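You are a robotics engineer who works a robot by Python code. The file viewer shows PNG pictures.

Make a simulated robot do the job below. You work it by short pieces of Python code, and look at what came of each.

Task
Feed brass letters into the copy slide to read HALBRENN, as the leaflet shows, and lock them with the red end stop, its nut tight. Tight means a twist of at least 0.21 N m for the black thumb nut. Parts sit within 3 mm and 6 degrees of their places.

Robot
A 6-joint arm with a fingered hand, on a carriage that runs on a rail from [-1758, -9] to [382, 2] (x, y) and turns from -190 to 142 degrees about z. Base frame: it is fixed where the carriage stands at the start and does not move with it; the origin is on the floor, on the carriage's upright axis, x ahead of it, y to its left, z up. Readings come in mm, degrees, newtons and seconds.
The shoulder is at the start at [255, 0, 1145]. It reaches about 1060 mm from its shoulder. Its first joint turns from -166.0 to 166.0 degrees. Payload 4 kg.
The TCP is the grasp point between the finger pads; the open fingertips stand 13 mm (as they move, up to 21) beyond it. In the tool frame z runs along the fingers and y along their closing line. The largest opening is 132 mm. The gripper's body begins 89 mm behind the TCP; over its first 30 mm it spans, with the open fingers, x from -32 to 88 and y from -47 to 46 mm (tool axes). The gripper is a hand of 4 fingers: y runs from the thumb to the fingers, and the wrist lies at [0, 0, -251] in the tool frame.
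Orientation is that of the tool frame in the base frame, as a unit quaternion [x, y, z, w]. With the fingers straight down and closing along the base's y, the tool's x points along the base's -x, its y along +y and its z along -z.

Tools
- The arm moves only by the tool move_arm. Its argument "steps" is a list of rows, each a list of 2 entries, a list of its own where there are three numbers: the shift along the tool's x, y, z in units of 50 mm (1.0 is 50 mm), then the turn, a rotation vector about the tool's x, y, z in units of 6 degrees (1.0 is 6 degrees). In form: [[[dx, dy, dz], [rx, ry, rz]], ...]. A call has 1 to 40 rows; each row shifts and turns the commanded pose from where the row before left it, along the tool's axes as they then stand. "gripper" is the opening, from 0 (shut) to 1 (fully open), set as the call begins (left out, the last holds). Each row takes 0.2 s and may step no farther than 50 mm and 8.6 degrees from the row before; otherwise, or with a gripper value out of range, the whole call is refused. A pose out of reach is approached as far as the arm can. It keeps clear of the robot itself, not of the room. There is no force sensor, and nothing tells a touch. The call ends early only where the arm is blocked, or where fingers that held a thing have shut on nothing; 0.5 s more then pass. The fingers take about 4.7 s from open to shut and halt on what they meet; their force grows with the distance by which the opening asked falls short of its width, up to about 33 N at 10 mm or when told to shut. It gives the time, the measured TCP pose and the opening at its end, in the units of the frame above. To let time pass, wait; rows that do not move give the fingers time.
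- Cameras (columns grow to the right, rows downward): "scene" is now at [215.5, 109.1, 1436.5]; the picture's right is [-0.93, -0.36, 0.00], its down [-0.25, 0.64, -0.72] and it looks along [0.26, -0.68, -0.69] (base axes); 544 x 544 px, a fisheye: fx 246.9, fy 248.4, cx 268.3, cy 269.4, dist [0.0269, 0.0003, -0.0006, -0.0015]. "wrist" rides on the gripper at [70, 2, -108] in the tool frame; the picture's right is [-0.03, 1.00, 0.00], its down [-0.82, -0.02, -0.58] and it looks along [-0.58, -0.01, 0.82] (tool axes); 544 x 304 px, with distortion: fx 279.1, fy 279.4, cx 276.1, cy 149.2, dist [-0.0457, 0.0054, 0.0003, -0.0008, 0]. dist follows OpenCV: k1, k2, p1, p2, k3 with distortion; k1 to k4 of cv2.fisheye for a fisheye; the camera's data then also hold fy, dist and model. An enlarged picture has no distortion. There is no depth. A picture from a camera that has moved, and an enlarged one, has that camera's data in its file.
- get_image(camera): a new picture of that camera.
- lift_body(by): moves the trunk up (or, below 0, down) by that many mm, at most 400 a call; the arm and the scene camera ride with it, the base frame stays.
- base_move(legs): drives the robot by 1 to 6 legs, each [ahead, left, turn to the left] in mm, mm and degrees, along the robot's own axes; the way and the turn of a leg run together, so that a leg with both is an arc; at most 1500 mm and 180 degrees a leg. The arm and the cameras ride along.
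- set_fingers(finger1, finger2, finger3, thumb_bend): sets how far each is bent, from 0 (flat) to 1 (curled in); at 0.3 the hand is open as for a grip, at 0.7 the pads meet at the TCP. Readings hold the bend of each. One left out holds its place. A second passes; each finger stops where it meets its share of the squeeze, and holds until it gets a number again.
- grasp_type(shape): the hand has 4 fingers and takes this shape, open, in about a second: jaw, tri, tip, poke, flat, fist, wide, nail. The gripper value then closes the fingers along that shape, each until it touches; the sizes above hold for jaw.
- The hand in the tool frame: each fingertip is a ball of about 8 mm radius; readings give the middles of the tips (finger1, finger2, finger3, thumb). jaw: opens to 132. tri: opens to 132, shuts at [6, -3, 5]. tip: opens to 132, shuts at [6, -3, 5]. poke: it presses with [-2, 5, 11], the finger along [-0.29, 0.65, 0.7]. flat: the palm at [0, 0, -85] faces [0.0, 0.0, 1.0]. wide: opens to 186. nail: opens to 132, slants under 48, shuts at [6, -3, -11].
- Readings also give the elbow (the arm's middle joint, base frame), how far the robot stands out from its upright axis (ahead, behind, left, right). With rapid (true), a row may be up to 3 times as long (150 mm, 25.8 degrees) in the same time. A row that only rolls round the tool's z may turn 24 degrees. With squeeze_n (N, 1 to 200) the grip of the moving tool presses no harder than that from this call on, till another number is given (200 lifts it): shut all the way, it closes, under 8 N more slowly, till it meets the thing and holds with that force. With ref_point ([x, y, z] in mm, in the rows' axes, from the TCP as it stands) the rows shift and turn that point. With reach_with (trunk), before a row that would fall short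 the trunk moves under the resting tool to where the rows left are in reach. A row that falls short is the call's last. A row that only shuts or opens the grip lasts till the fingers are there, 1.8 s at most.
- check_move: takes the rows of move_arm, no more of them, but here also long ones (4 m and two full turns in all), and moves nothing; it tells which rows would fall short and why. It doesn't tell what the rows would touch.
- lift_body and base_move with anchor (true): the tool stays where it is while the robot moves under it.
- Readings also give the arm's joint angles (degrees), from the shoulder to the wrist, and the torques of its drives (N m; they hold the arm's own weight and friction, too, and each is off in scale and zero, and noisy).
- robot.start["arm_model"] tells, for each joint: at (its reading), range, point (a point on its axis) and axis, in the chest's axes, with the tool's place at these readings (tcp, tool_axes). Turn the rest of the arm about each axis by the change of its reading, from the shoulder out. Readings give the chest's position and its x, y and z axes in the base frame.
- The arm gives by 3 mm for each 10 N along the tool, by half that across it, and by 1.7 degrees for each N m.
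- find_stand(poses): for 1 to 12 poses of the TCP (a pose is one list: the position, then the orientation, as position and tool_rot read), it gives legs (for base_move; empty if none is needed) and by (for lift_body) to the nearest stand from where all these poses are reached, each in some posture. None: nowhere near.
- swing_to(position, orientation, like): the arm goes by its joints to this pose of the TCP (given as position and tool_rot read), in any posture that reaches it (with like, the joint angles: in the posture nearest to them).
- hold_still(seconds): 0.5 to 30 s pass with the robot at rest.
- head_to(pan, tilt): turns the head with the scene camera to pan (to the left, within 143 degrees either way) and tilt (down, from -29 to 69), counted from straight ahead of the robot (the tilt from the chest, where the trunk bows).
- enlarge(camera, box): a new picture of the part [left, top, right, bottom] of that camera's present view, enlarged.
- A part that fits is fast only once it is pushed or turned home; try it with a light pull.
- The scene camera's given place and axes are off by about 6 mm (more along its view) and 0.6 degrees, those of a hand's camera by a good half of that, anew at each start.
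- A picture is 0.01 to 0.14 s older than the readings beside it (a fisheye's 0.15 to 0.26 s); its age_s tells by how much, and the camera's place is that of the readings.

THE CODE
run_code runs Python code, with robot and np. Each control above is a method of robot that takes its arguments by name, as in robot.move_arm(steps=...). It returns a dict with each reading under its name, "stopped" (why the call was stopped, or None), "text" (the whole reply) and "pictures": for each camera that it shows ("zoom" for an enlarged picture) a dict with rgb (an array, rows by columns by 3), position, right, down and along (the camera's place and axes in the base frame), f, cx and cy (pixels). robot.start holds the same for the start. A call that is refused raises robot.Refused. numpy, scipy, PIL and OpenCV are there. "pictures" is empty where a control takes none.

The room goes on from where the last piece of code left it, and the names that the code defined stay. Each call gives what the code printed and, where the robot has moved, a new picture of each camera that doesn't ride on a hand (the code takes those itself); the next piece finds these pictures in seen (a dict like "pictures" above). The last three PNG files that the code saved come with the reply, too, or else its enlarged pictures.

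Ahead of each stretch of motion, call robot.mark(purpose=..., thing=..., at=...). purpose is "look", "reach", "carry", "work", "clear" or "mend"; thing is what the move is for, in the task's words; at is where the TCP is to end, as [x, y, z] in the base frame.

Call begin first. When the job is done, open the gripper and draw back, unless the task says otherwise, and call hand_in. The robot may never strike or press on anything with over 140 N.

Request:
begin()

```text
The code runs in /workdir/runs/start0.
time: 0.0
position: [40.2, -455.6, 1181.8]
tool_rot: [0.0, 1.0, -0.001, 0.0]
opening: 131.8
shape: jaw
bend: [0.3, 0.3, 0.3, 0.3]
fingertips: [[17.6, 74.2, 5.0], [-18.2, 73.7, 5.1], [-18.8, -74.7, 5.0], [17.5, -73.7, 5.4]]
joint angles: [115.1, 14.1, 0.0, 99.3, 0.0, 66.6, 154.9]
joint torques: [-0.3, -17.9, 0.25, -9.37, 0.12, -0.13, -0.03]
elbow: [194.7, -127.3, 1545.3]
trunk travel left (down, up): [-460.0, 168.0]
robot x, y, heading: [3.7, -0.1, -0.2]
stands out: [613.0, 1988.0, 238.0, 539.0]
chest position: [254.6, 0.2, 1145.2]
chest axes: [[1.0, 0.0, 0.0], [0.0, 1.0, 0.0], [0.0, 0.0, 1.0]]
head pan, tilt: [-69.2, 43.6]
at 0 s; pictures: scene
```

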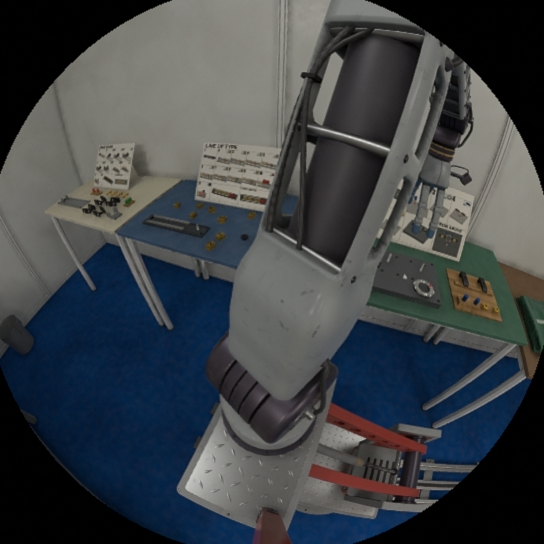

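```python
import json
from PIL import Image
s=robot.start
for k,v in s.items():
    if k not in('pictures',): print(k, v)
for k,p in s['pictures'].items():
    print(k,{a:b for a,b in p.items() if a!='rgb'})
r=robot.enlarge(camera='scene',box=[190,130,290,220])
Image.fromarray(r['pictures']['zoom']['rgb']).save('a.png')
print({a:b for a,b in r['pictures']['zoom'].items() if a!='rgb'}, r['pictures']['zoom']['rgb'].shape)
r=robot.enlarge(camera='scene',box=[130,170,270,280])
Image.fromarray(r['pictures']['zoom']['rgb']).save('b.png')
r=robot.get_image(camera='wrist')
Image.fromarray(r['pictures']['wrist']['rgb']).save('c.png')
print({a:b for a,b in r['pictures']['wrist'].items() if a!='rgb'})
```

```text
stopped None
text time: 0.0
position: [40.2, -455.6, 1181.8]
tool_rot: [0.0, 1.0, -0.001, 0.0]
opening: 131.8
shape: jaw
bend: [0.3, 0.3, 0.3, 0.3]
fingertips: [[17.6, 74.2, 5.0], [-18.2, 73.7, 5.1], [-18.8, -74.7, 5.0], [17.5, -73.7, 5.4]]
joint angles: [115.1, 14.1, 0.0, 99.3, 0.0, 66.6, 154.9]
joint torques: [-0.3, -17.9, 0.25, -9.37, 0.12, -0.13, -0.03]
elbow: [194.7, -127.3, 1545.3]
trunk travel left (down, up): [-460.0, 168.0]
robot x, y, heading: [3.7, -0.1, -0.2]
stands out: [613.0, 1988.0, 238.0, 539.0]
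chest position: [254.6, 0.2, 1145.2]
chest axes: [[1.0, 0.0, 0.0], [0.0, 1.0, 0.0], [0.0, 0.0, 1.0]]
head pan, tilt: [-69.2, 43.6]
time 0.0
position [40.2, -455.6, 1181.8]
tool_rot [0.0, 1.0, -0.001, 0.0]
opening 131.8
shape jaw
bend [0.3, 0.3, 0.3, 0.3]
fingertips [[17.6, 74.2, 5.0], [-18.2, 73.7, 5.1], [-18.8, -74.7, 5.0], [17.5, -73.7, 5.4]]
joint angles [115.1, 14.1, 0.0, 99.3, 0.0, 66.6, 154.9]
joint torques [-0.3, -17.9, 0.25, -9.37, 0.12, -0.13, -0.03]
elbow [194.7, -127.3, 1545.3]
trunk travel left (down, up) [-460.0, 168.0]
robot x, y, heading [3.7, -0.1, -0.2]
stands out [613.0, 1988.0, 238.0, 539.0]
chest position [254.6, 0.2, 1145.2]
chest axes [[1.0, 0.0, 0.0], [0.0, 1.0, 0.0], [0.0, 0.0, 1.0]]
head pan, tilt [-69.2, 43.6]
arm_model {'at': [115.1, 14.11, 0.0, 99.3, 0.0, 66.59, 154.9], 'range': [[-164.0, 164.0], [-84.0, 118.0], [0.0, 0.0], [2.0, 147.0], [-164.0, 164.0], [-115.0, 115.0], [-172.0, 172.0]], 'point': [[0.0, 0.0, -162.5], [0.0, 0.0, 0.0], [-13.2, -28.1, 123.4], [-60.3, -128.8, 401.4], [-113.9, -243.2, 390.4], [-213.4, -455.7, 288.8], [-213.4, -455.7, 218.8]], 'axis': [[0.0, 0.0, -1.0], [0.9056, -0.4242, 0.0], [0.0, 0.0, 0.0], [0.9056, -0.4242, 0.0], [-0.3893, -0.8311, -0.3972], [0.9056, -0.4242, 0.0], [-0.0001, -0.0001, -1.0]], 'slides': [False, False, False, False, False, False, False], 'tcp': [-213.4, -455.7, 37.5], 'tool_axes': [[-1.0, 0.0, 0.0001], [0.0, 1.0, -0.0001], [-0.0001, -0.0001, -1.0]]}
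scene {'position': array([ 215.5,  109.1, 1436.5]), 'right': array([-0.9347, -0.3554,  0.    ]), 'down': array([-0.2451,  0.6448, -0.724 ]), 'along': array([ 0.2573, -0.6767, -0.6898]), 'f': 246.9, 'cx': 268.3, 'cy': 269.4, 'fy': 248.4, 'dist': array([ 0.0269,  0.0003, -0.0006, -0.0015]), 'model': 'fisheye', 'age_s': 0.218}
wrist {'position': array([ -29.2, -453.2, 1288.7]), 'right': array([ 2.720e-02,  9.997e-01, -6.000e-04]), 'down': array([ 0.816 , -0.0218,  0.5777]), 'along': array([ 0.5775, -0.0162, -0.8163]), 'f': 279.1, 'cx': 276.1, 'cy': 149.2, 'fy': 279.4, 'dist': array([-0.0457,  0.0054,  0.0003, -0.0008,  0.    ]), 'model': 'radial', 'age_s': 0.122}
{'position': array([ 215.5,  109.1, 1436.5]), 'right': array([-0.9347, -0.3554,  0.    ]), 'down': array([-0.2451,  0.6448, -0.724 ]), 'along': array([ 0.2573, -0.6767, -0.6898]), 'f': 1177.2, 'cx': 429.0, 'cy': 770.2, 'age_s': 0.218} (544, 544, 3)
{'position': array([ -29.2, -453.2, 1288.7]), 'right': array([ 2.720e-02,  9.997e-01, -6.000e-04]), 'down': array([ 0.816 , -0.0218,  0.5777]), 'along': array([ 0.5775, -0.0162, -0.8163]), 'f': 279.1, 'cx': 276.1, 'cy': 149.2, 'fy': 279.4, 'dist': array([-0.0457,  0.0054,  0.0003, -0.0008,  0.    ]), 'model': 'radial', 'age_s': 0.122}
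at 0 s; pictures: a.png, b.png, c.png
```

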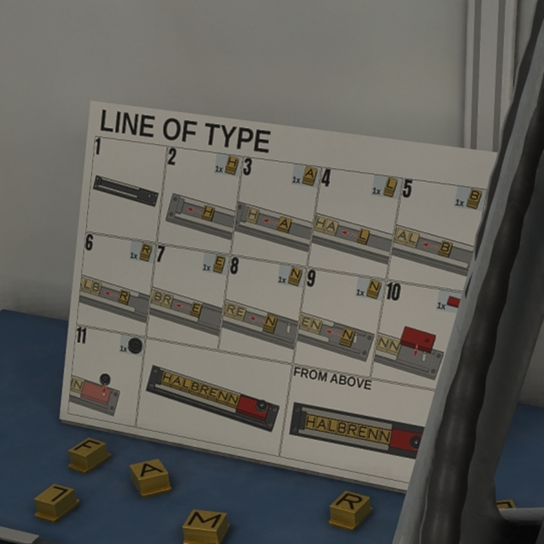

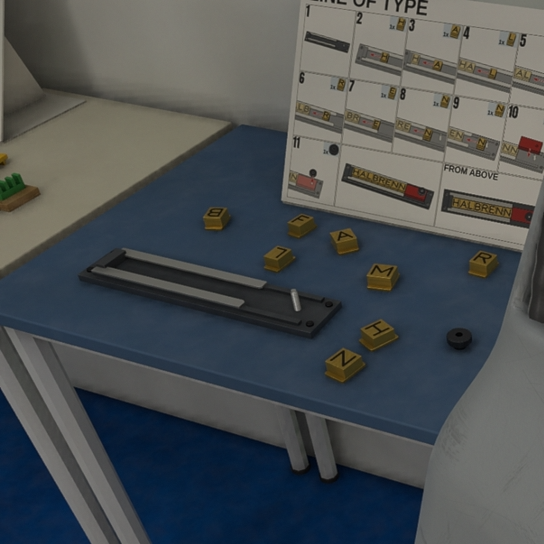

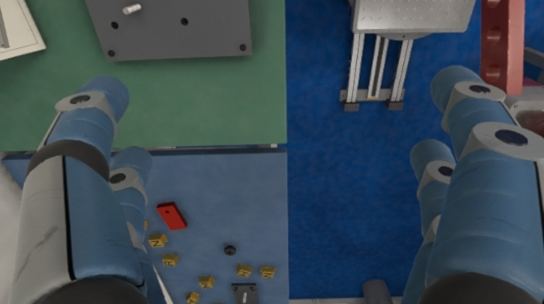

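```python
def zoom(cam,box,name=None):
    r=robot.enlarge(camera=cam,box=box)
    p=r['pictures']['zoom']
    if name: Image.fromarray(p['rgb']).save(name)
    return p
z1=zoom('scene',[195,145,240,190],'a.png')
z2=zoom('scene',[235,150,280,195],'b.png')
z3=zoom('scene',[192,168,242,218],'c.png')
```

```text
at 0 s; pictures: a.png, b.png, c.png
```

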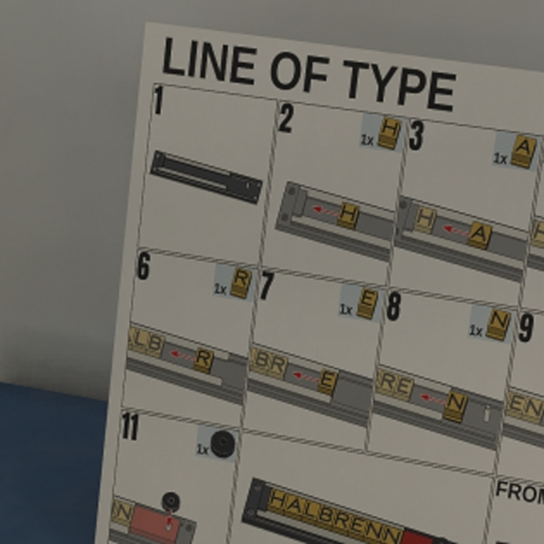

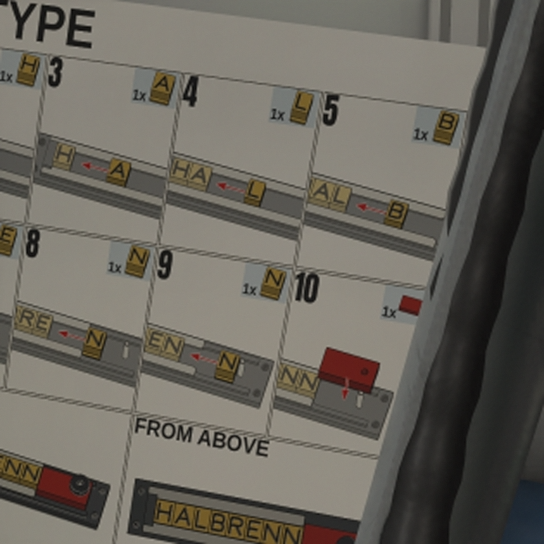

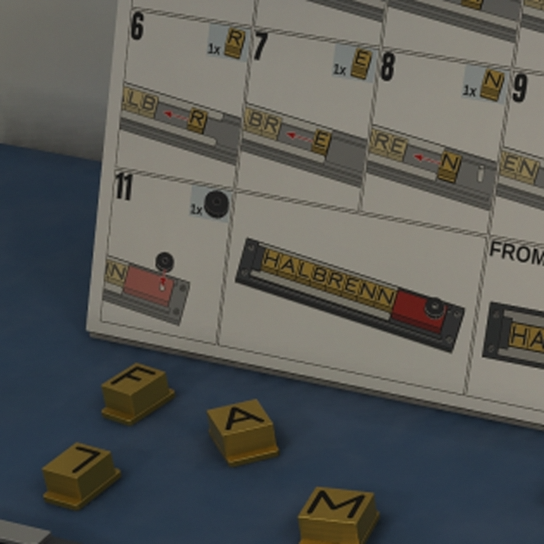

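```python
z4=zoom('scene',[140,192,215,262],'a.png')
z5=zoom('scene',[235,175,275,215],'b.png')
z6=zoom('wrist',[130,170,290,304],'c.png')
```

```text
at 0 s; pictures: a.png, b.png, c.png
```

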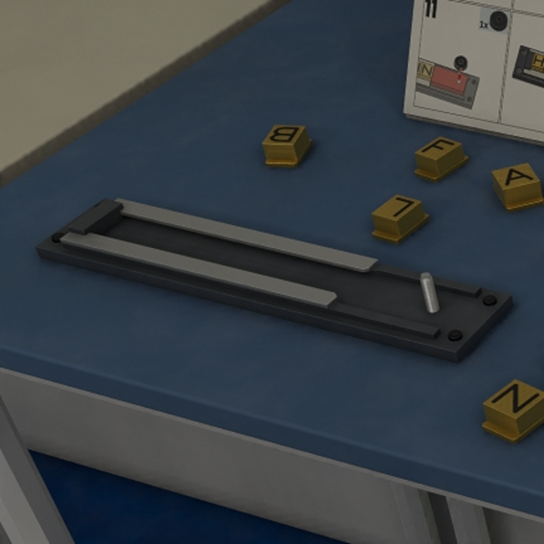

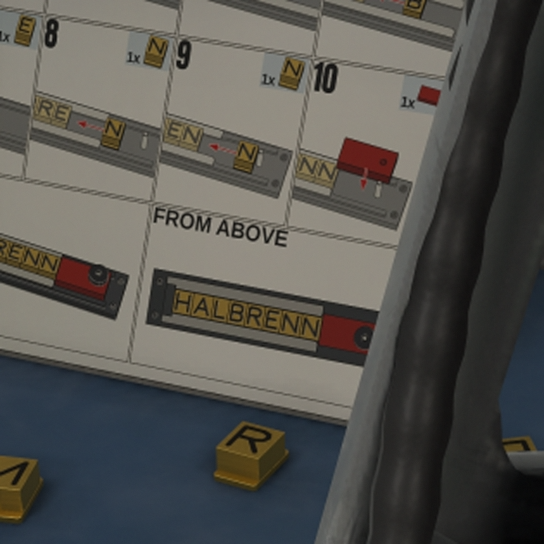

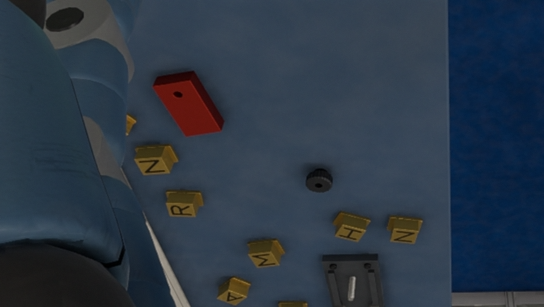

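```python
import cv2
from scipy.spatial.transform import Rotation as Rot
def ray(p,u,v):
    if 'dist' in p and p.get('model')=='fisheye':
        K=np.array([[p['f'],0,p['cx']],[0,p['fy'],p['cy']],[0,0,1]])
        x,y=cv2.fisheye.undistortPoints(np.array([[[u,v]]],float),K,np.array(p['dist'],float))[0,0]
    elif 'dist' in p:
        K=np.array([[p['f'],0,p['cx']],[0,p['fy'],p['cy']],[0,0,1]])
        x,y=cv2.undistortPoints(np.array([[[u,v]]],float),K,np.array(p['dist'],float))[0,0]
    else:
        x=(u-p['cx'])/p['f']; y=(v-p['cy'])/p.get('fy',p['f'])
    d=np.array(p['right'])*x+np.array(p['down'])*y+np.array(p['along'])
    return np.array(p['position'],float), d/np.linalg.norm(d)
def onz(p,u,v,z):
    o,d=ray(p,u,v); return o+d*(z-o[2])/d[2]
def tri(obs):
    A=np.zeros((3,3));b=np.zeros(3);R=[]
    for p,u,v in obs:
        o,d=ray(p,u,v); M=np.eye(3)-np.outer(d,d); A+=M; b+=M@o; R.append((o,M))
    X=np.linalg.solve(A,b)
    return X,[round(float(np.linalg.norm(M@(X-o))),1) for o,M in R]
def proj(p,X):
    X=np.atleast_2d(np.array(X,float))-np.array(p['position'])
    c=np.stack([X@np.array(p['right']),X@np.array(p['down']),X@np.array(p['along'])],1)
    if 'dist' in p:
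        K=np.array([[p['f'],0,p['cx']],[0,p['fy'],p['cy']],[0,0,1]])
        if p.get('model')=='fisheye':
            return cv2.fisheye.projectPoints(c[None],np.zeros(3),np.zeros(3),K,np.array(p['dist'],float))[0][0]
        return cv2.projectPoints(c,np.zeros(3),np.zeros(3),K,np.array(p['dist'],float))[0][:,0]
    return np.stack([c[:,0]/c[:,2]*p['f']+p['cx'],c[:,1]/c[:,2]*p.get('fy',p['f'])+p['cy']],1)
np.set_printoptions(precision=2,suppress=True,linewidth=160)
zs=zoom('scene',[130,170,270,280])
for n,a,b in [('H',(377,329),(350,233)),('N',(342,359),(404,237)),('nut',(459,335),(319,184)),('M',(382,271),(265,260)),('R',(482,258),(182,210))]:
    print(n,tri([(zs,*a),(z6,*b)]))
```

```text
H (array([ 671.62, -559.83,  873.55]), [0.2, 0.2])
N (array([ 680.43, -495.35,  873.99]), [0.6, 0.6])
nut (array([ 578.26, -586.03,  870.77]), [0.2, 0.2])
M (array([ 725.43, -670.95,  875.79]), [0.1, 0.1])
R (array([ 620.69, -749.76,  872.73]), [0.0, 0.0])
at 0 s; pictures: 011_zoom.png
```

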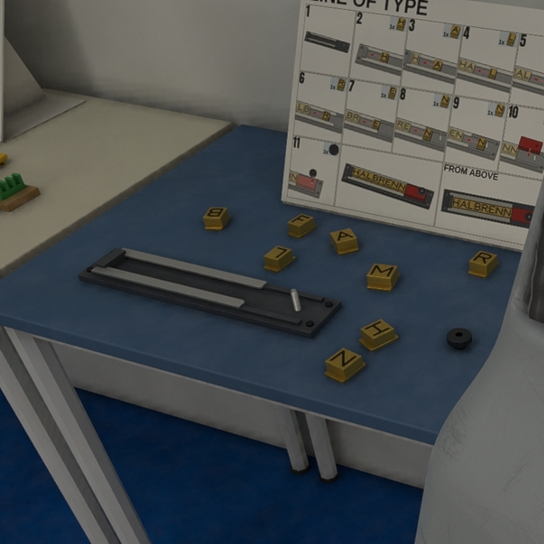

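```python
for n,uv,z in [('B',(216,213),874),('F',(300,220),874),('A',(344,236),874),('L',(278,253),874),('slideFL',(79,274),865),('slideFR',(313,330),865),('slideBR',(341,301),865),('stud',(297,309),865),('table edge',(0,313),855),('table edge',(430,432),855),('leafletL',(282,203),855),('leafletR',(520,250),855),('table back',(237,125),855)]:
    print(n,onz(zs,*uv,z))
for n,uv,z in [('N2',(153,166),874),('red',(190,108),874),('hole',(178,94),874),('?',(128,124),874)]:
    print(n,onz(z6,*uv,z))
for n,uv,z in [('FL',(36,248),865),('FR',(459,353),865),('BR',(513,296),865),('stud',(433,310),865),('railF end',(333,299),872),('railB end',(374,265),872),('railF st',(65,237),872),('railB st',(120,205),872)]:
    print(n,onz(z4,*uv,z))
q=[0,1,0,0]
P=[[1050,-560,890],[770,-560,890],[680,-495,880],[550,-780,880],[480,-720,880],[950,-720,880],[780,-560,1050]]
print(robot.find_stand(poses=[p+q for p in P]))
```

```text
B [1021.13 -725.38  874.  ]
F [ 898.67 -750.33  874.  ]
A [ 818.23 -733.49  874.  ]
L [ 876.81 -663.66  874.  ]
slideFL [1098.63 -539.74  865.  ]
slideFR [ 748.37 -540.95  865.  ]
slideBR [ 749.   -606.15  865.  ]
stud [ 790.38 -571.77  865.  ]
table edge [1139.67 -445.39  855.  ]
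table edge [ 544.9  -439.04  855.  ]
leafletL [ 975.39 -814.24  855.  ]
leafletR [ 593.13 -814.58  855.  ]
table back [ 1211.04 -1030.68   855.  ]
N2 [ 536.45 -759.49  874.  ]
red [ 445.32 -697.11  874.  ]
hole [ 424.93 -703.85  874.  ]
? [ 467.58 -765.73  874.  ]
FL [1097.93 -537.03  865.  ]
FR [ 746.17 -534.87  865.  ]
BR [ 747.42 -605.1   865.  ]
stud [ 789.35 -571.15  865.  ]
railF end [ 852.68 -550.    872.  ]
railB end [ 851.14 -595.4   872.  ]
railF st [1078.48 -547.96  872.  ]
railB st [1072.49 -597.34  872.  ]
{'stopped': None, 'text': 'legs: [[370.2, 1.8, 0.0], [0.0, 0.0, -30.0]]\nby: -100.0', 'legs': [[370.2, 1.8, 0.0], [0.0, 0.0, -30.0]], 'by': -100.0, 'pictures': {}}
at 0 s; pictures: scene
```

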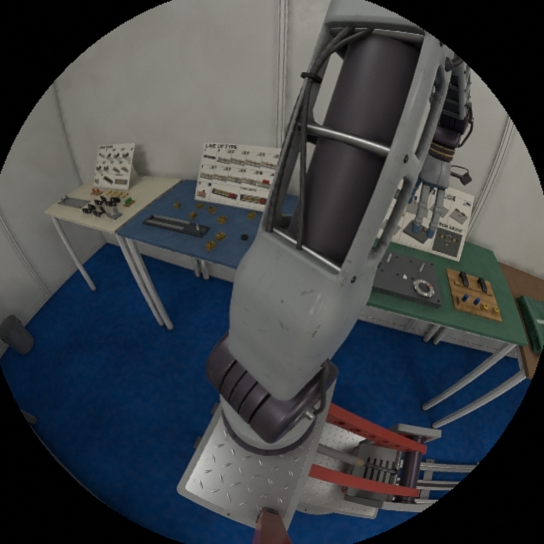

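```python
zh=zoom('scene',[385,140,485,250],'a.png')
zp=zoom('scene',[160,340,440,540],'b.png')
zw=zoom('wrist',[140,190,200,250],'c.png')
p=seen['scene']
for z in (900,950,982):
    print(z,onz(p,178,487,z),onz(p,222,400,z))
```

```text
900 [363.38 211.45 900.  ] [364.53  -0.73 900.  ]
950 [349.6  201.91 950.  ] [350.64   9.51 950.  ]
982 [340.78 195.81 982.  ] [341.75  16.06 982.  ]
at 0 s; pictures: a.png, b.png, c.png
```

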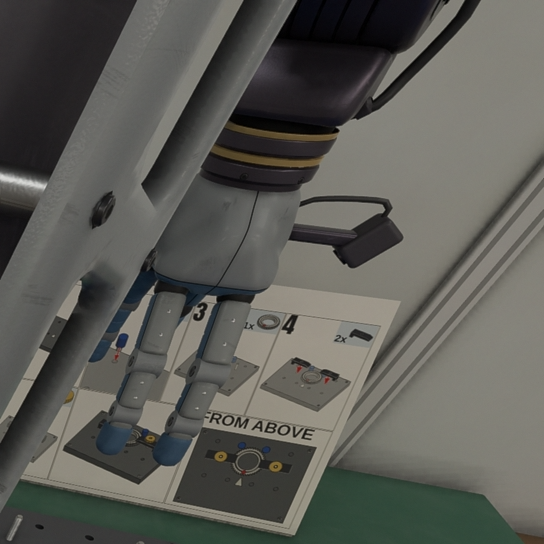

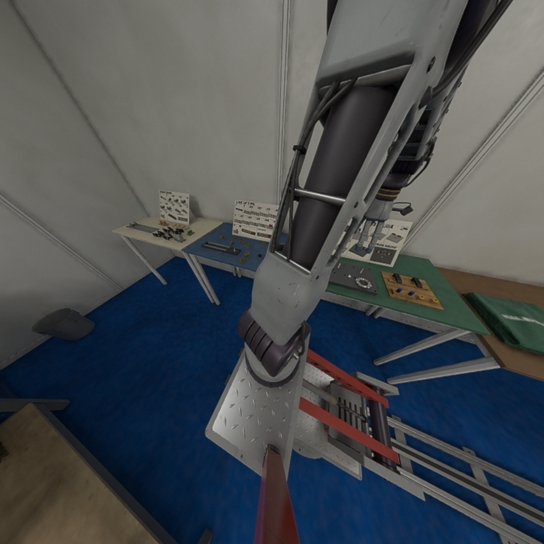

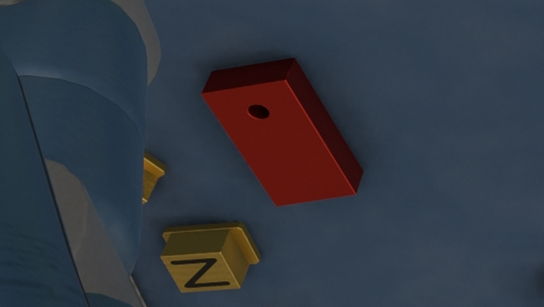

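```python
def show(r,keys=('stopped','time','position','tool_rot','opening','shape','bend','fingertips','joint angles','joint torques')):
    for k in keys: print(k,r.get(k))
robot.mark(purpose='reach',thing='brass letters and copy slide',at=[50,-324,1182])
r=robot.base_move(legs=[[366,1.8,0],[0,0,-50]])
print(r['text'])
r=robot.head_to(pan=-20,tilt=46)
print(r['text'])
```

```text
time: 4.6
position: [27.0, -321.8, 1181.1]
tool_rot: [0.427, 0.904, 0.0, 0.001]
opening: 131.8
shape: jaw
bend: [0.3, 0.3, 0.3, 0.3]
fingertips: [[17.6, 74.2, 5.0], [-18.2, 73.7, 5.1], [-18.8, -74.7, 5.0], [17.5, -73.7, 5.4]]
joint angles: [115.1, 14.1, 0.0, 99.3, 0.0, 66.6, 154.9]
joint torques: [-0.42, -18.18, 0.34, -8.57, 0.04, -0.17, -0.01]
elbow: [378.8, -229.7, 1543.6]
trunk travel left (down, up): [-460.0, 168.0]
robot x, y, heading: [351.3, -1.1, -50.5]
stands out: [355.0, 1580.0, 284.0, 1897.0]
chest position: [515.2, -195.8, 1143.6]
chest axes: [[0.6356, -0.772, 0.0], [0.772, 0.6356, 0.0], [0.0, 0.0, 1.0]]
head pan, tilt: [-69.2, 43.6]
time: 6.2
position: [27.0, -321.7, 1181.1]
tool_rot: [0.427, 0.904, 0.0, 0.001]
opening: 131.8
shape: jaw
bend: [0.3, 0.3, 0.3, 0.3]
fingertips: [[17.6, 74.2, 5.0], [-18.2, 73.7, 5.1], [-18.8, -74.7, 5.0], [17.5, -73.7, 5.4]]
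joint angles: [115.1, 14.1, 0.0, 99.3, 0.0, 66.6, 154.9]
joint torques: [-0.21, -17.8, 0.04, -9.49, 0.14, -0.06, -0.07]
elbow: [378.8, -229.7, 1543.6]
trunk travel left (down, up): [-460.0, 168.0]
robot x, y, heading: [351.3, -1.1, -50.5]
stands out: [355.0, 1580.0, 284.0, 1897.0]
chest position: [515.2, -195.8, 1143.6]
chest axes: [[0.6355, -0.7721, 0.0], [0.7721, 0.6355, 0.0], [0.0, 0.0, 1.0]]
head pan, tilt: [-20.0, 45.9]
at 6 s; pictures: scene
```

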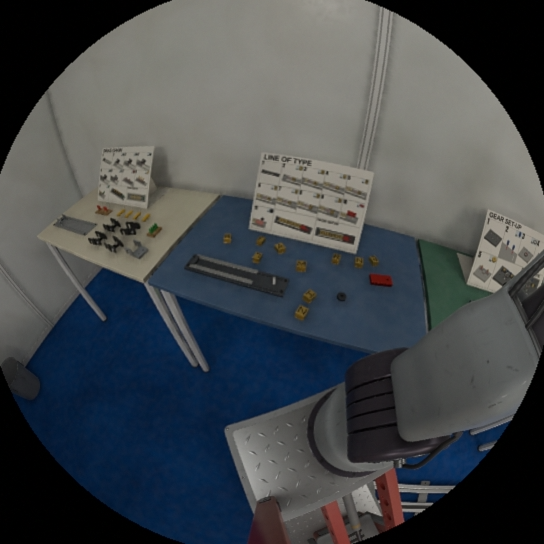

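```python
S1=seen['scene']
print({a:b for a,b in S1.items() if a!='rgb'})
y1=zoom('scene',[180,170,400,330],'a.png')
y2=zoom('scene',[308,195,368,255],'b.png')
y3=zoom('scene',[326,238,396,308],'c.png')
```

```text
{'position': array([ 645.2, -100.1, 1433.1]), 'right': array([-0.94, -0.33,  0.  ]), 'down': array([-0.24,  0.68, -0.7 ]), 'along': array([ 0.23, -0.66, -0.72]), 'f': 246.9, 'cx': 268.3, 'cy': 269.4, 'fy': 248.4, 'dist': array([ 0.03,  0.  , -0.  , -0.  ]), 'model': 'fisheye', 'age_s': 0.215}
at 6 s; pictures: a.png, b.png, c.png
```

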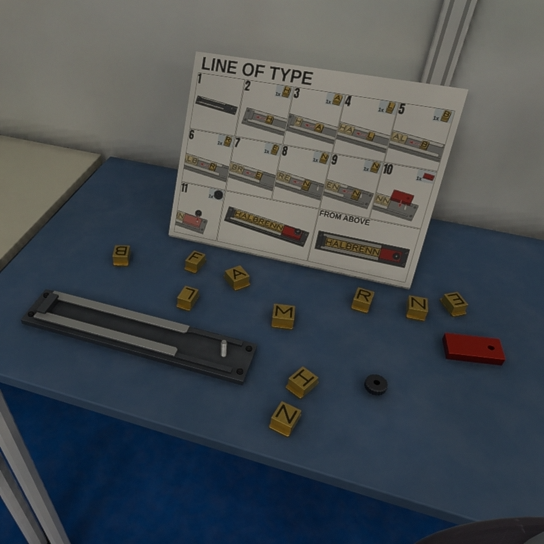

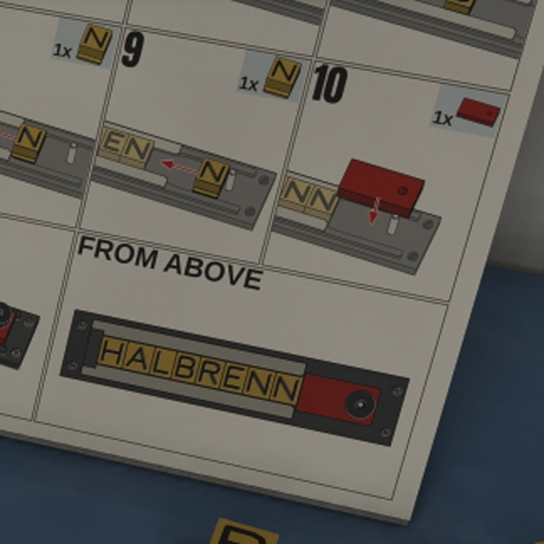

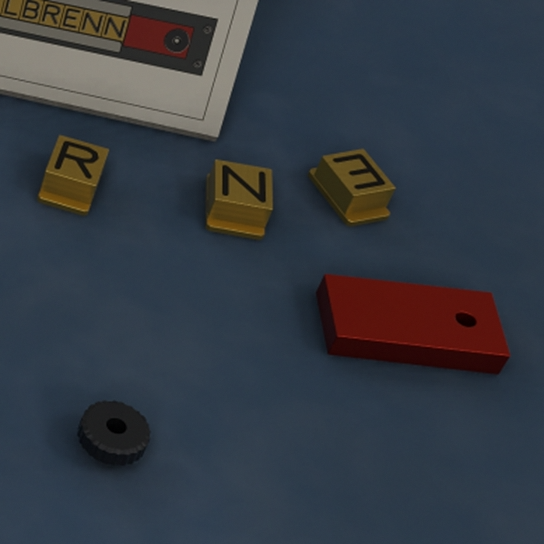

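```python
y4=zoom('scene',[245,256,293,304],'a.png')
y5=zoom('scene',[180,236,228,284],'b.png')
y6=zoom('scene',[286,284,326,324],'c.png')
```

```text
at 6 s; pictures: a.png, b.png, c.png
```

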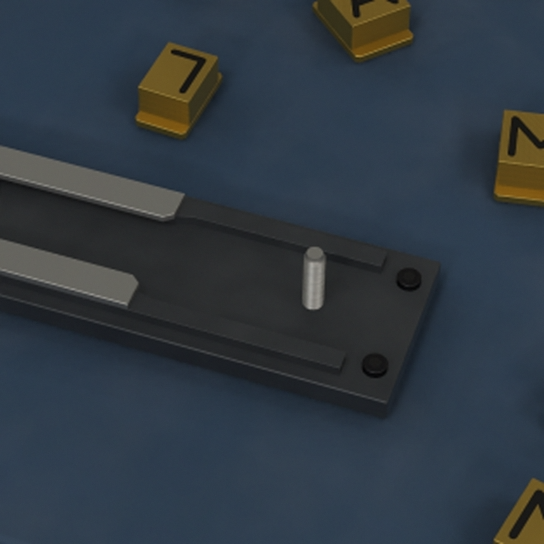

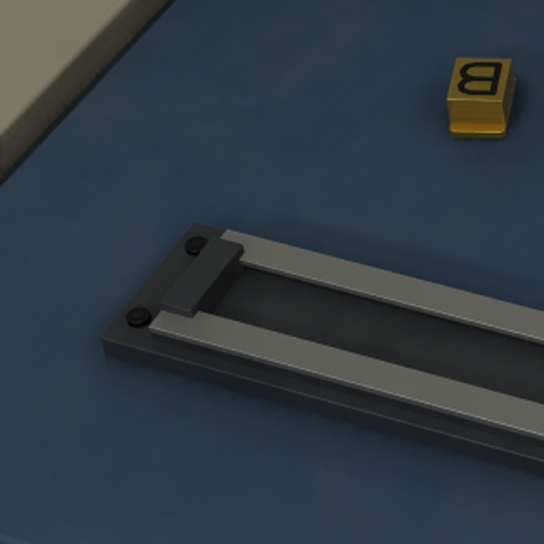

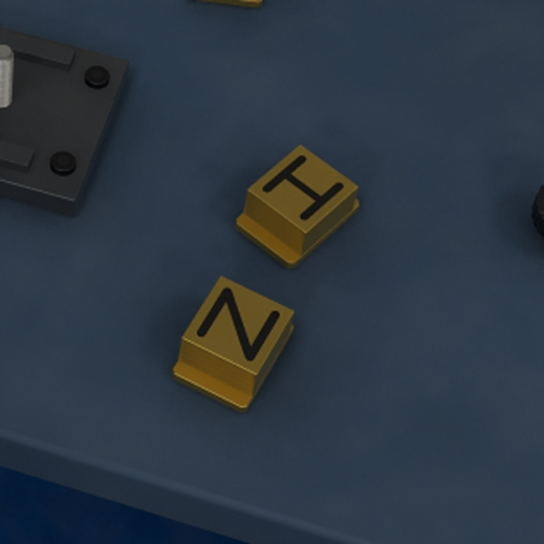

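```python
from PIL import ImageDraw
from scipy.optimize import least_squares
print('tri',tri([(zs,377,329),(z6,350,233),(y6,302,188)]),tri([(zs,342,359),(z6,404,237),(y6,238,324)]),tri([(z4,426,275),(y4,315,254)]),tri([(z4,36,248),(y5,101,340)]),tri([(z4,459,353),(y4,387,402)]))
zt=874
H=[onz(y6,*uv,zt) for uv in [(301,145),(358,187),(305,232),(246,189)]]
N=[onz(y6,*uv,zt) for uv in [(221,276),(295,310),(257,373),(181,338)]]
for Q in (H,N):
    print(np.array(Q),[round(np.linalg.norm(Q[i]-Q[(i+1)%4]),1) for i in range(4)],np.mean(Q,0))
def zbelow(p,X,u,v):
    o,d=ray(p,u,v); t=((X[:2]-o[:2])@d[:2])/(d[:2]@d[:2]); return o+t*d
print('flange top',zbelow(y6,H[2],303,253),zbelow(y6,N[2],255,391))
print('flange corners',onz(y6,173,371,860),onz(y6,247,409,860),onz(y6,247,413,857))
zf=864
for n,uv,z in [('FR top',(387,402),zf),('BR top',(440,263),zf),('stud base',(313,303),zf),('front wall end in',(345,352),zf+4),('front wall end out',(339,366),zf+4),('back wall end in',(382,264),zf+4),('back wall end in bottom',(382,272),zf),('back wall end out',(387,251),zf+4),('frail end out',(128,304),zf+6),('frail end in',(138,284),zf+6),('frail in',(132,274),zf+6),('brail out',(185,194),zf+6),('brail end in',(175,213),zf+6),('brail in',(162,217),zf+6)]:
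    print(n,onz(y4,*uv,z))
print('plate bottom',zbelow(y4,onz(y4,387,402,zf),386,417),'stud top',zbelow(y4,onz(y4,313,303,zf),315,254))
for n,uv,z in [('FL',(101,340),zf),('BL',(191,223),zf),('blk1',(243,244),zf+10),('blk2',(191,310),zf+10),('blk3',(162,303),zf+10),('frail',(150,325),zf+6),('brail',(227,229),zf+6)]:
    print(n,onz(y5,*uv,z))
R_=[onz(y3,*uv,870) for uv in [(325,275),(493,293),(509,356),(337,336),(466,319)]]
print(np.array(R_),[round(np.linalg.norm(R_[i]-R_[(i+1)%4]),1) for i in range(4)],zbelow(y3,R_[2],499,374))
print([onz(y3,*uv,870) for uv in [(116,426),(80,424),(150,430)]])
```

```text
tri (array([ 675.76, -561.17,  870.55]), [2.7, 0.9, 2.2]) (array([ 683.5 , -496.18,  871.9 ]), [2.0, 0.9, 1.5]) (array([ 791.17, -571.98,  889.71]), [2.3, 2.3]) (array([1092.57, -531.09,  868.4 ]), [1.7, 1.7]) (array([ 752.9 , -540.36,  857.53]), [2.2, 2.2])
[[ 681.84 -575.62  874.  ]
 [ 658.89 -563.62  874.  ]
 [ 672.06 -538.24  874.  ]
 [ 695.57 -549.74  874.  ]] [np.float64(25.9), np.float64(28.6), np.float64(26.2), np.float64(29.3)] [ 677.09 -556.8   874.  ]
[[ 694.68 -510.75  874.  ]
 [ 668.15 -505.51  874.  ]
 [ 674.29 -477.36  874.  ]
 [ 700.94 -482.24  874.  ]] [np.float64(27.0), np.float64(28.8), np.float64(27.1), np.float64(29.2)] [ 684.51 -493.97  874.  ]
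flange top [ 671.3  -538.29  862.29] [ 673.82 -477.4   863.63]
flange corners [ 701.46 -478.31  860.  ] [ 674.86 -472.24  860.  ] [ 674.65 -472.71  857.  ]
FR top [ 752.3  -532.93  864.  ]
BR top [ 752.83 -602.65  864.  ]
stud base [ 791.6  -567.96  864.  ]
front wall end in [ 772.39 -546.52  868.  ]
front wall end out [ 772.44 -539.68  868.  ]
back wall end in [ 772.36 -591.43  868.  ]
back wall end in bottom [ 772.07 -591.07  864.  ]
back wall end out [ 772.52 -598.32  868.  ]
frail end out [ 853.64 -540.1   870.  ]
frail end in [ 853.83 -550.33  870.  ]
frail in [ 857.76 -554.16  870.  ]
brail out [ 853.97 -599.02  870.  ]
brail end in [ 853.96 -588.39  870.  ]
brail in [ 857.87 -584.8   870.  ]
plate bottom [ 752.28 -532.93  855.35] stud top [ 791.34 -568.04  890.99]
FL [1096.36 -532.53  864.  ]
BL [1099.52 -603.69  864.  ]
blk1 [1064.96 -590.85  874.  ]
blk2 [1064.49 -550.8   874.  ]
blk3 [1077.32 -550.42  874.  ]
frail [1078.16 -541.42  870.  ]
brail [1078.84 -600.1   870.  ]
[[ 503.68 -707.25  870.  ]
 [ 429.58 -721.26  870.  ]
 [ 423.59 -682.85  870.  ]
 [ 496.78 -669.6   870.  ]
 [ 441.56 -699.96  870.  ]] [np.float64(75.4), np.float64(38.9), np.float64(74.4), np.float64(38.3)] [ 423.29 -682.74  857.64]
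[array([ 584.53, -584.29,  870.  ]), array([ 599.33, -580.22,  870.  ]), array([ 570.44, -586.96,  870.  ])]
at 6 s; pictures: none, as the robot has not moved
```

```python
def crop(p,box,name,scale=None,gain=1.0,pts=None,lines=None,grid=20):
    l,t,r,b=box
    if scale is None: scale=1000/max(r-l,b-t)
    M=np.array([[scale,0,-l*scale],[0,scale,-t*scale]])
    im=cv2.warpAffine(p['rgb'],M,(int((r-l)*scale),int((b-t)*scale)),flags=cv2.INTER_CUBIC)
    im=np.clip(im.astype(float)*gain,0,255).astype(np.uint8)
    I=Image.fromarray(im);d=ImageDraw.Draw(I)
    if grid:
        for u in range(int(np.ceil(l/grid))*grid,int(r),grid):
            d.line([((u-l)*scale,0),((u-l)*scale,8)],fill=(255,255,0)); d.text(((u-l)*scale+2,8),str(u),fill=(255,255,0))
        for v in range(int(np.ceil(t/grid))*grid,int(b),grid):
            d.line([(0,(v-t)*scale),(8,(v-t)*scale)],fill=(255,255,0)); d.text((10,(v-t)*scale-5),str(v),fill=(255,255,0))
    if lines is not None:
        for L in lines:
            uv=(proj(p,L)-[l,t])*scale
            d.line([tuple(x) for x in uv],fill=(0,255,255),width=1)
    if pts is not None:
        for x in (proj(p,pts)-[l,t])*scale:
            d.ellipse([x[0]-3,x[1]-3,x[0]+3,x[1]+3],outline=(255,0,255))
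    I.save(name); return scale
print(crop(y6,[160,130,380,430],'a.png',scale=4,gain=1.6))
print(crop(y4,[100,170,450,430],'b.png',scale=3,gain=2.0))
```

```text
Traceback (most recent call last):
  File "code11", line 22, in <module>
    print(crop(y6,[160,130,380,430],'a.png',scale=4,gain=1.6))
          ~~~~^^^^^^^^^^^^^^^^^^^^^^^^^^^^^^^^^^^^^^^^^^^^^^^
  File "code11", line 6, in crop
    im=cv2.warpAffine(p['rgb'],M,(int((r-l)*scale),int((b-t)*scale)),flags=cv2.INTER_CUBIC)
cv2.error: OpenCV(4.12.0) /io/opencv/modules/imgproc/src/imgwarp.cpp:2729: error: (-215:Assertion failed) (M0.type() == CV_32F || M0.type() == CV_64F) && M0.rows == 2 && M0.cols == 3 in function 'warpAffine'
at 6 s; pictures: none, as the robot has not moved
```

```python
_crop=crop
def crop(p,box,name,scale=None,**k): return _crop(p,box,name,None if scale is None else float(scale),**k)
print(crop(y6,[160,130,380,430],'a.png',scale=4,gain=1.6))
print(crop(y4,[100,170,450,430],'b.png',scale=3,gain=2.0))
```

```text
4.0
3.0
at 6 s; pictures: a.png, b.png
```

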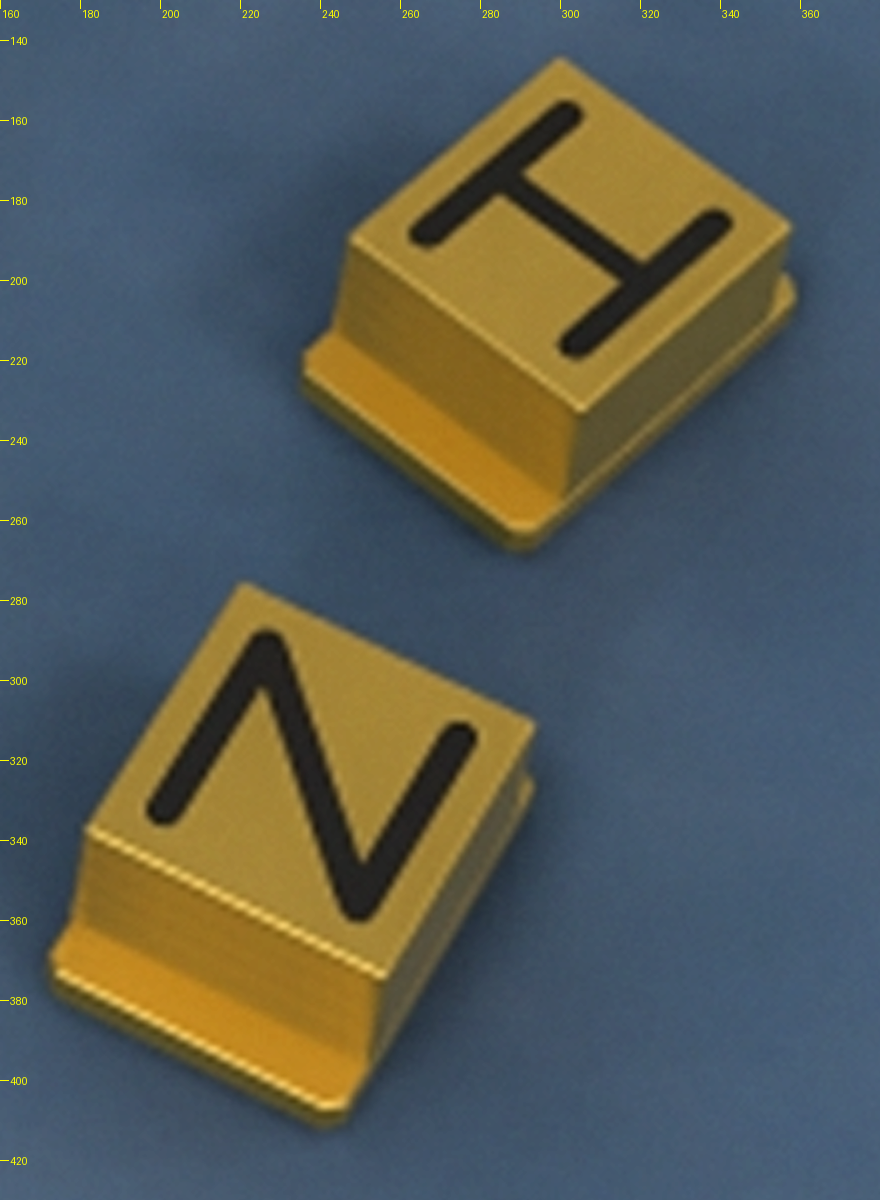

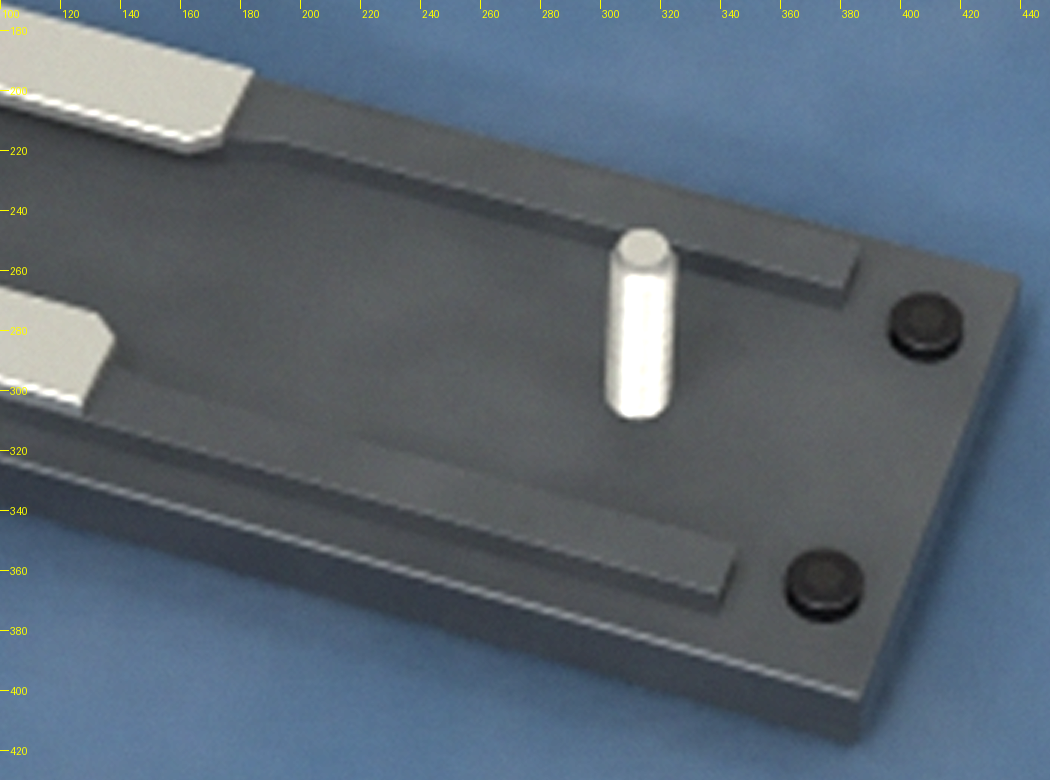

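```python
robot.mark(purpose='reach',thing='brass letter H',at=[677,-557,950])
r=robot.grasp_type(shape='tip'); show(r); last=r
w=robot.get_image(camera='wrist')['pictures']['wrist']
Image.fromarray(w['rgb']).resize((1088,608)).save('a.png')
```

```text
stopped None
time 7.1
position [27.0, -321.7, 1181.1]
tool_rot [0.427, 0.904, 0.0, 0.001]
opening 131.8
shape tip
bend [0.3, 0.3, 0.3, 0.3]
fingertips [[17.6, 74.2, 5.0], [-18.2, 73.7, 5.1], [-18.8, -74.7, 5.0], [17.5, -73.7, 5.4]]
joint angles [115.1, 14.1, 0.0, 99.3, 0.0, 66.6, 154.9]
joint torques [-0.59, -17.55, 0.2, -9.26, 0.12, -0.12, -0.07]
at 7 s; pictures: scene, a.png
```

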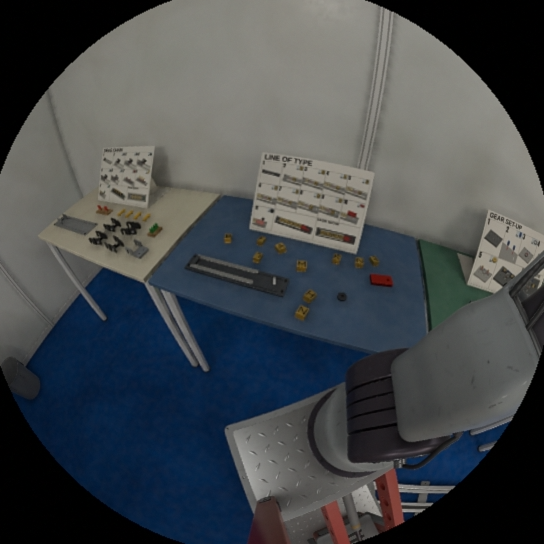

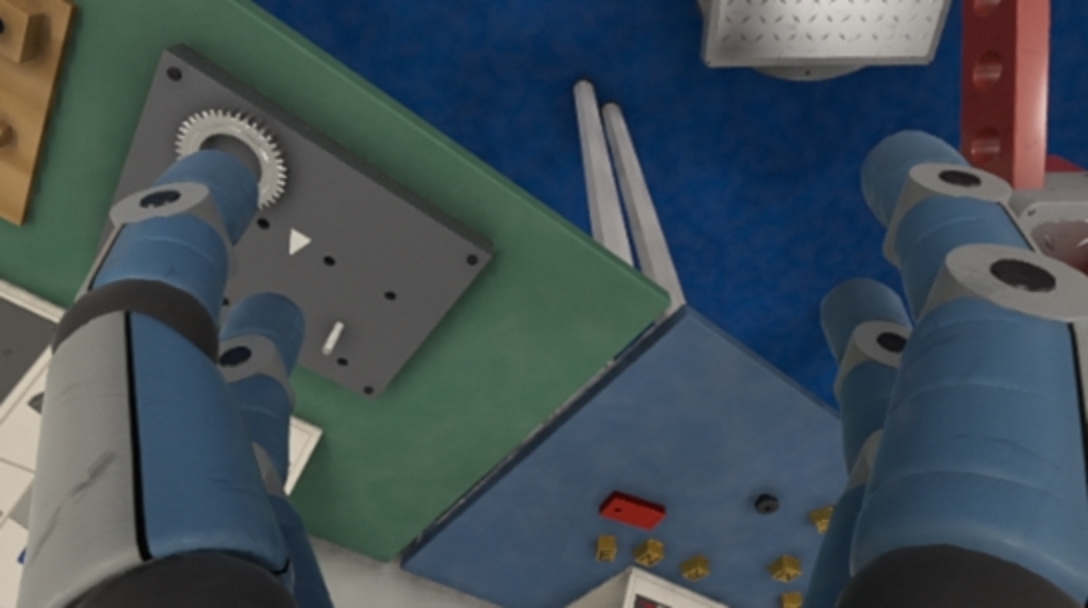

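```python
def Rpsi(psi):
    c,s=np.cos(np.radians(psi)),np.sin(np.radians(psi))
    return Rot.from_matrix(np.array([[c,s,0],[s,-c,0],[0,0,-1]]).T)
def pose(r): return np.array(r['position'],float),Rot.from_quat(r['tool_rot'])
def psi_of(R):
    x=R.as_matrix()[:,0]; return np.degrees(np.arctan2(x[1],x[0]))
def cur_psi(r):
    j=r['joint angles']; a=90-j[0]-j[6]+r['robot x, y, heading'][2]
    p=psi_of(pose(r)[1]); return p+360*round((a-p)/360)
def rows_from(p,R,path):
    rows=[]
    for q,Q in path:
        d=R.inv().apply(np.array(q)-p)/50; w=np.degrees((R.inv()*Q).as_rotvec())/6
        rows.append([[float(x) for x in d],[float(x) for x in w]]); p=np.array(q,float);R=Q
    return rows
SH=np.array([515.2,-195.8])
def ease(n,ramp=3):
    v=np.array([min(1,(i+1)/(ramp+0.),(n-i)/(ramp+0.)) for i in range(n)]); return np.cumsum(v)/v.sum()
p0,R0=pose(last)
tg=np.array([677,-557,965.])
a0=np.arctan2(*(p0[:2]-SH)[::-1]);a1=np.arctan2(*(tg[:2]-SH)[::-1]);r0=np.linalg.norm(p0[:2]-SH);r1=np.linalg.norm(tg[:2]-SH)
print(np.degrees([a0,a1]),r0,r1,cur_psi(last))
path=[]
for s_ in ease(22):
    a=a0+(a1-a0)*s_; rr=r0+(r1-r0)*s_
    path.append((np.r_[SH+rr*np.array([np.cos(a),np.sin(a)]),p0[2]+(tg[2]-p0[2])*s_**1.5],Rpsi(cur_psi(last)+(152.4-cur_psi(last))*s_)))
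rows=rows_from(p0,R0,path)
print(robot.check_move(steps=rows)['text'])
```

```text
[-165.54  -65.87] 504.1726390830824 395.783627756379 -230.56700461620363
every row is in reach
fingertips at the last pose, as now bent (base frame): [[696.0, -481.0, 960.0], [728.0, -497.0, 960.0], [659.0, -629.0, 960.0], [627.0, -612.0, 960.0]]
at 7 s; pictures: scene
```

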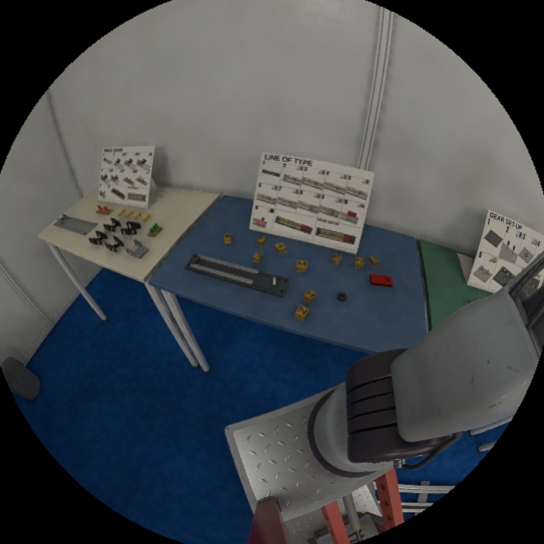

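```python
path=[]
tg=np.array([683,-545,950.]);a1=np.arctan2(*(tg[:2]-SH)[::-1]);r1=np.linalg.norm(tg[:2]-SH)
ps0=cur_psi(last)
for s_ in ease(22):
    a=a0+(a1-a0)*s_; rr=r0+(r1-r0)*s_
    path.append((np.r_[SH+rr*np.array([np.cos(a),np.sin(a)]),p0[2]+(tg[2]-p0[2])*s_**1.5],Rpsi(ps0+(-117.6-ps0)*s_)))
rows=rows_from(p0,R0,path)
print(max(np.linalg.norm(x[0]) for x in rows),max(np.linalg.norm(x[1]) for x in rows))
t=robot.check_move(steps=rows)['text'];print(t)
if t.startswith('every row'):
    last=robot.move_arm(steps=rows,gripper=42/132); show(last)
    CMD=path[-1]
    print(last['pictures'].keys())
    w=robot.get_image(camera='wrist')['pictures']['wrist']
    Image.fromarray(w['rgb']).resize((1088,608)).save('a.png')
```

```text
0.8875826981113575 0.9413917051350339
every row is in reach
fingertips at the last pose, as now bent (base frame): [[609.0, -524.0, 945.0], [626.0, -492.0, 945.0], [757.0, -561.0, 945.0], [740.0, -593.0, 945.0]]
stopped None
time 11.9
position [685.4, -543.0, 948.7]
tool_rot [-0.519, 0.855, 0.0, -0.001]
opening 40.8
shape tip
bend [0.57, 0.57, 0.57, 0.58]
fingertips [[18.4, 29.2, 4.7], [-18.4, 28.7, 4.9], [-18.2, -28.3, 4.8], [18.4, -28.9, 5.3]]
joint angles [13.3, 21.5, 0.0, 133.6, -0.2, 24.8, 143.8]
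joint torques [-0.1, -17.28, 0.43, -5.64, 0.09, -0.05, 0.05]
dict_keys([])
at 12 s; pictures: scene, a.png
```

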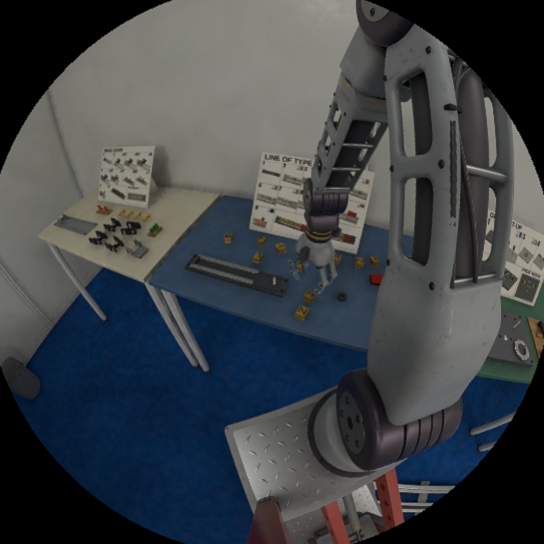

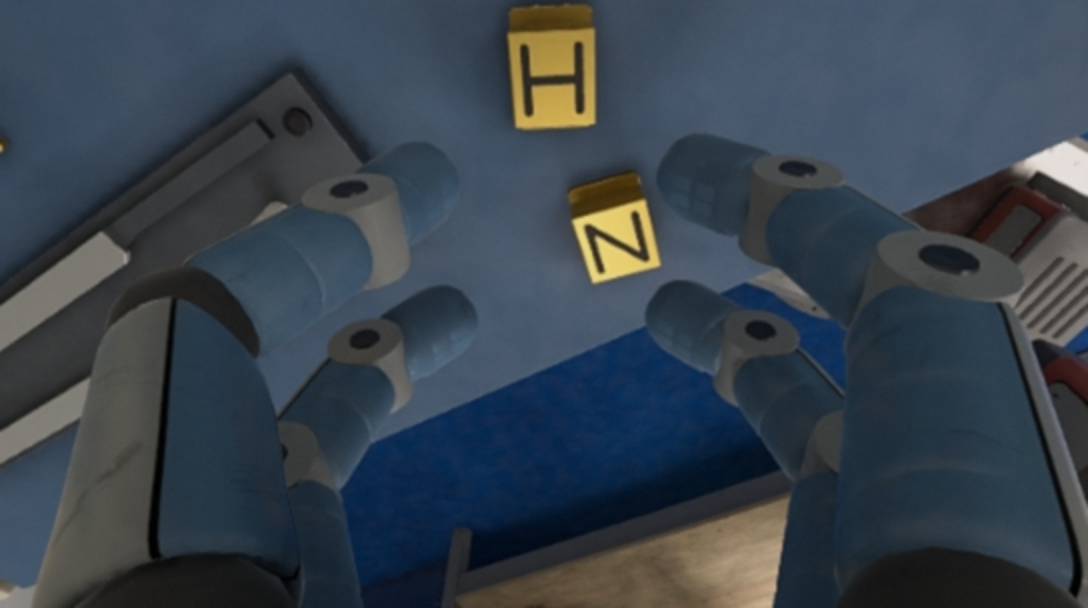

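```python
W1=w; L1=last
h1=zoom('scene',[278,232,352,306])
crop(h1,[0,0,544,544],'a.png',scale=2,gain=1.6)
h2=zoom('wrist',[300,40,460,200]); crop(h2,[0,0,h2['rgb'].shape[1],h2['rgb'].shape[0]],'b.png',scale=2,gain=1.4)
h3=zoom('wrist',[230,0,350,150]); crop(h3,[0,0,h3['rgb'].shape[1],h3['rgb'].shape[0]],'c.png',scale=2,gain=1.0)
print(h2['rgb'].shape,h3['f'])
print({a:b for a,b in w.items() if a!='rgb'})
```

```text
(307, 544, 3) 562.6
{'position': array([ 651.7, -603.6, 1056.5]), 'right': array([-0.88,  0.48,  0.  ]), 'down': array([0.4 , 0.71, 0.58]), 'along': array([ 0.28,  0.51, -0.82]), 'f': 279.1, 'cx': 276.1, 'cy': 149.2, 'fy': 279.4, 'dist': array([-0.05,  0.01,  0.  , -0.  ,  0.  ]), 'model': 'radial', 'age_s': 0.129}
at 12 s; pictures: a.png, b.png, c.png
```

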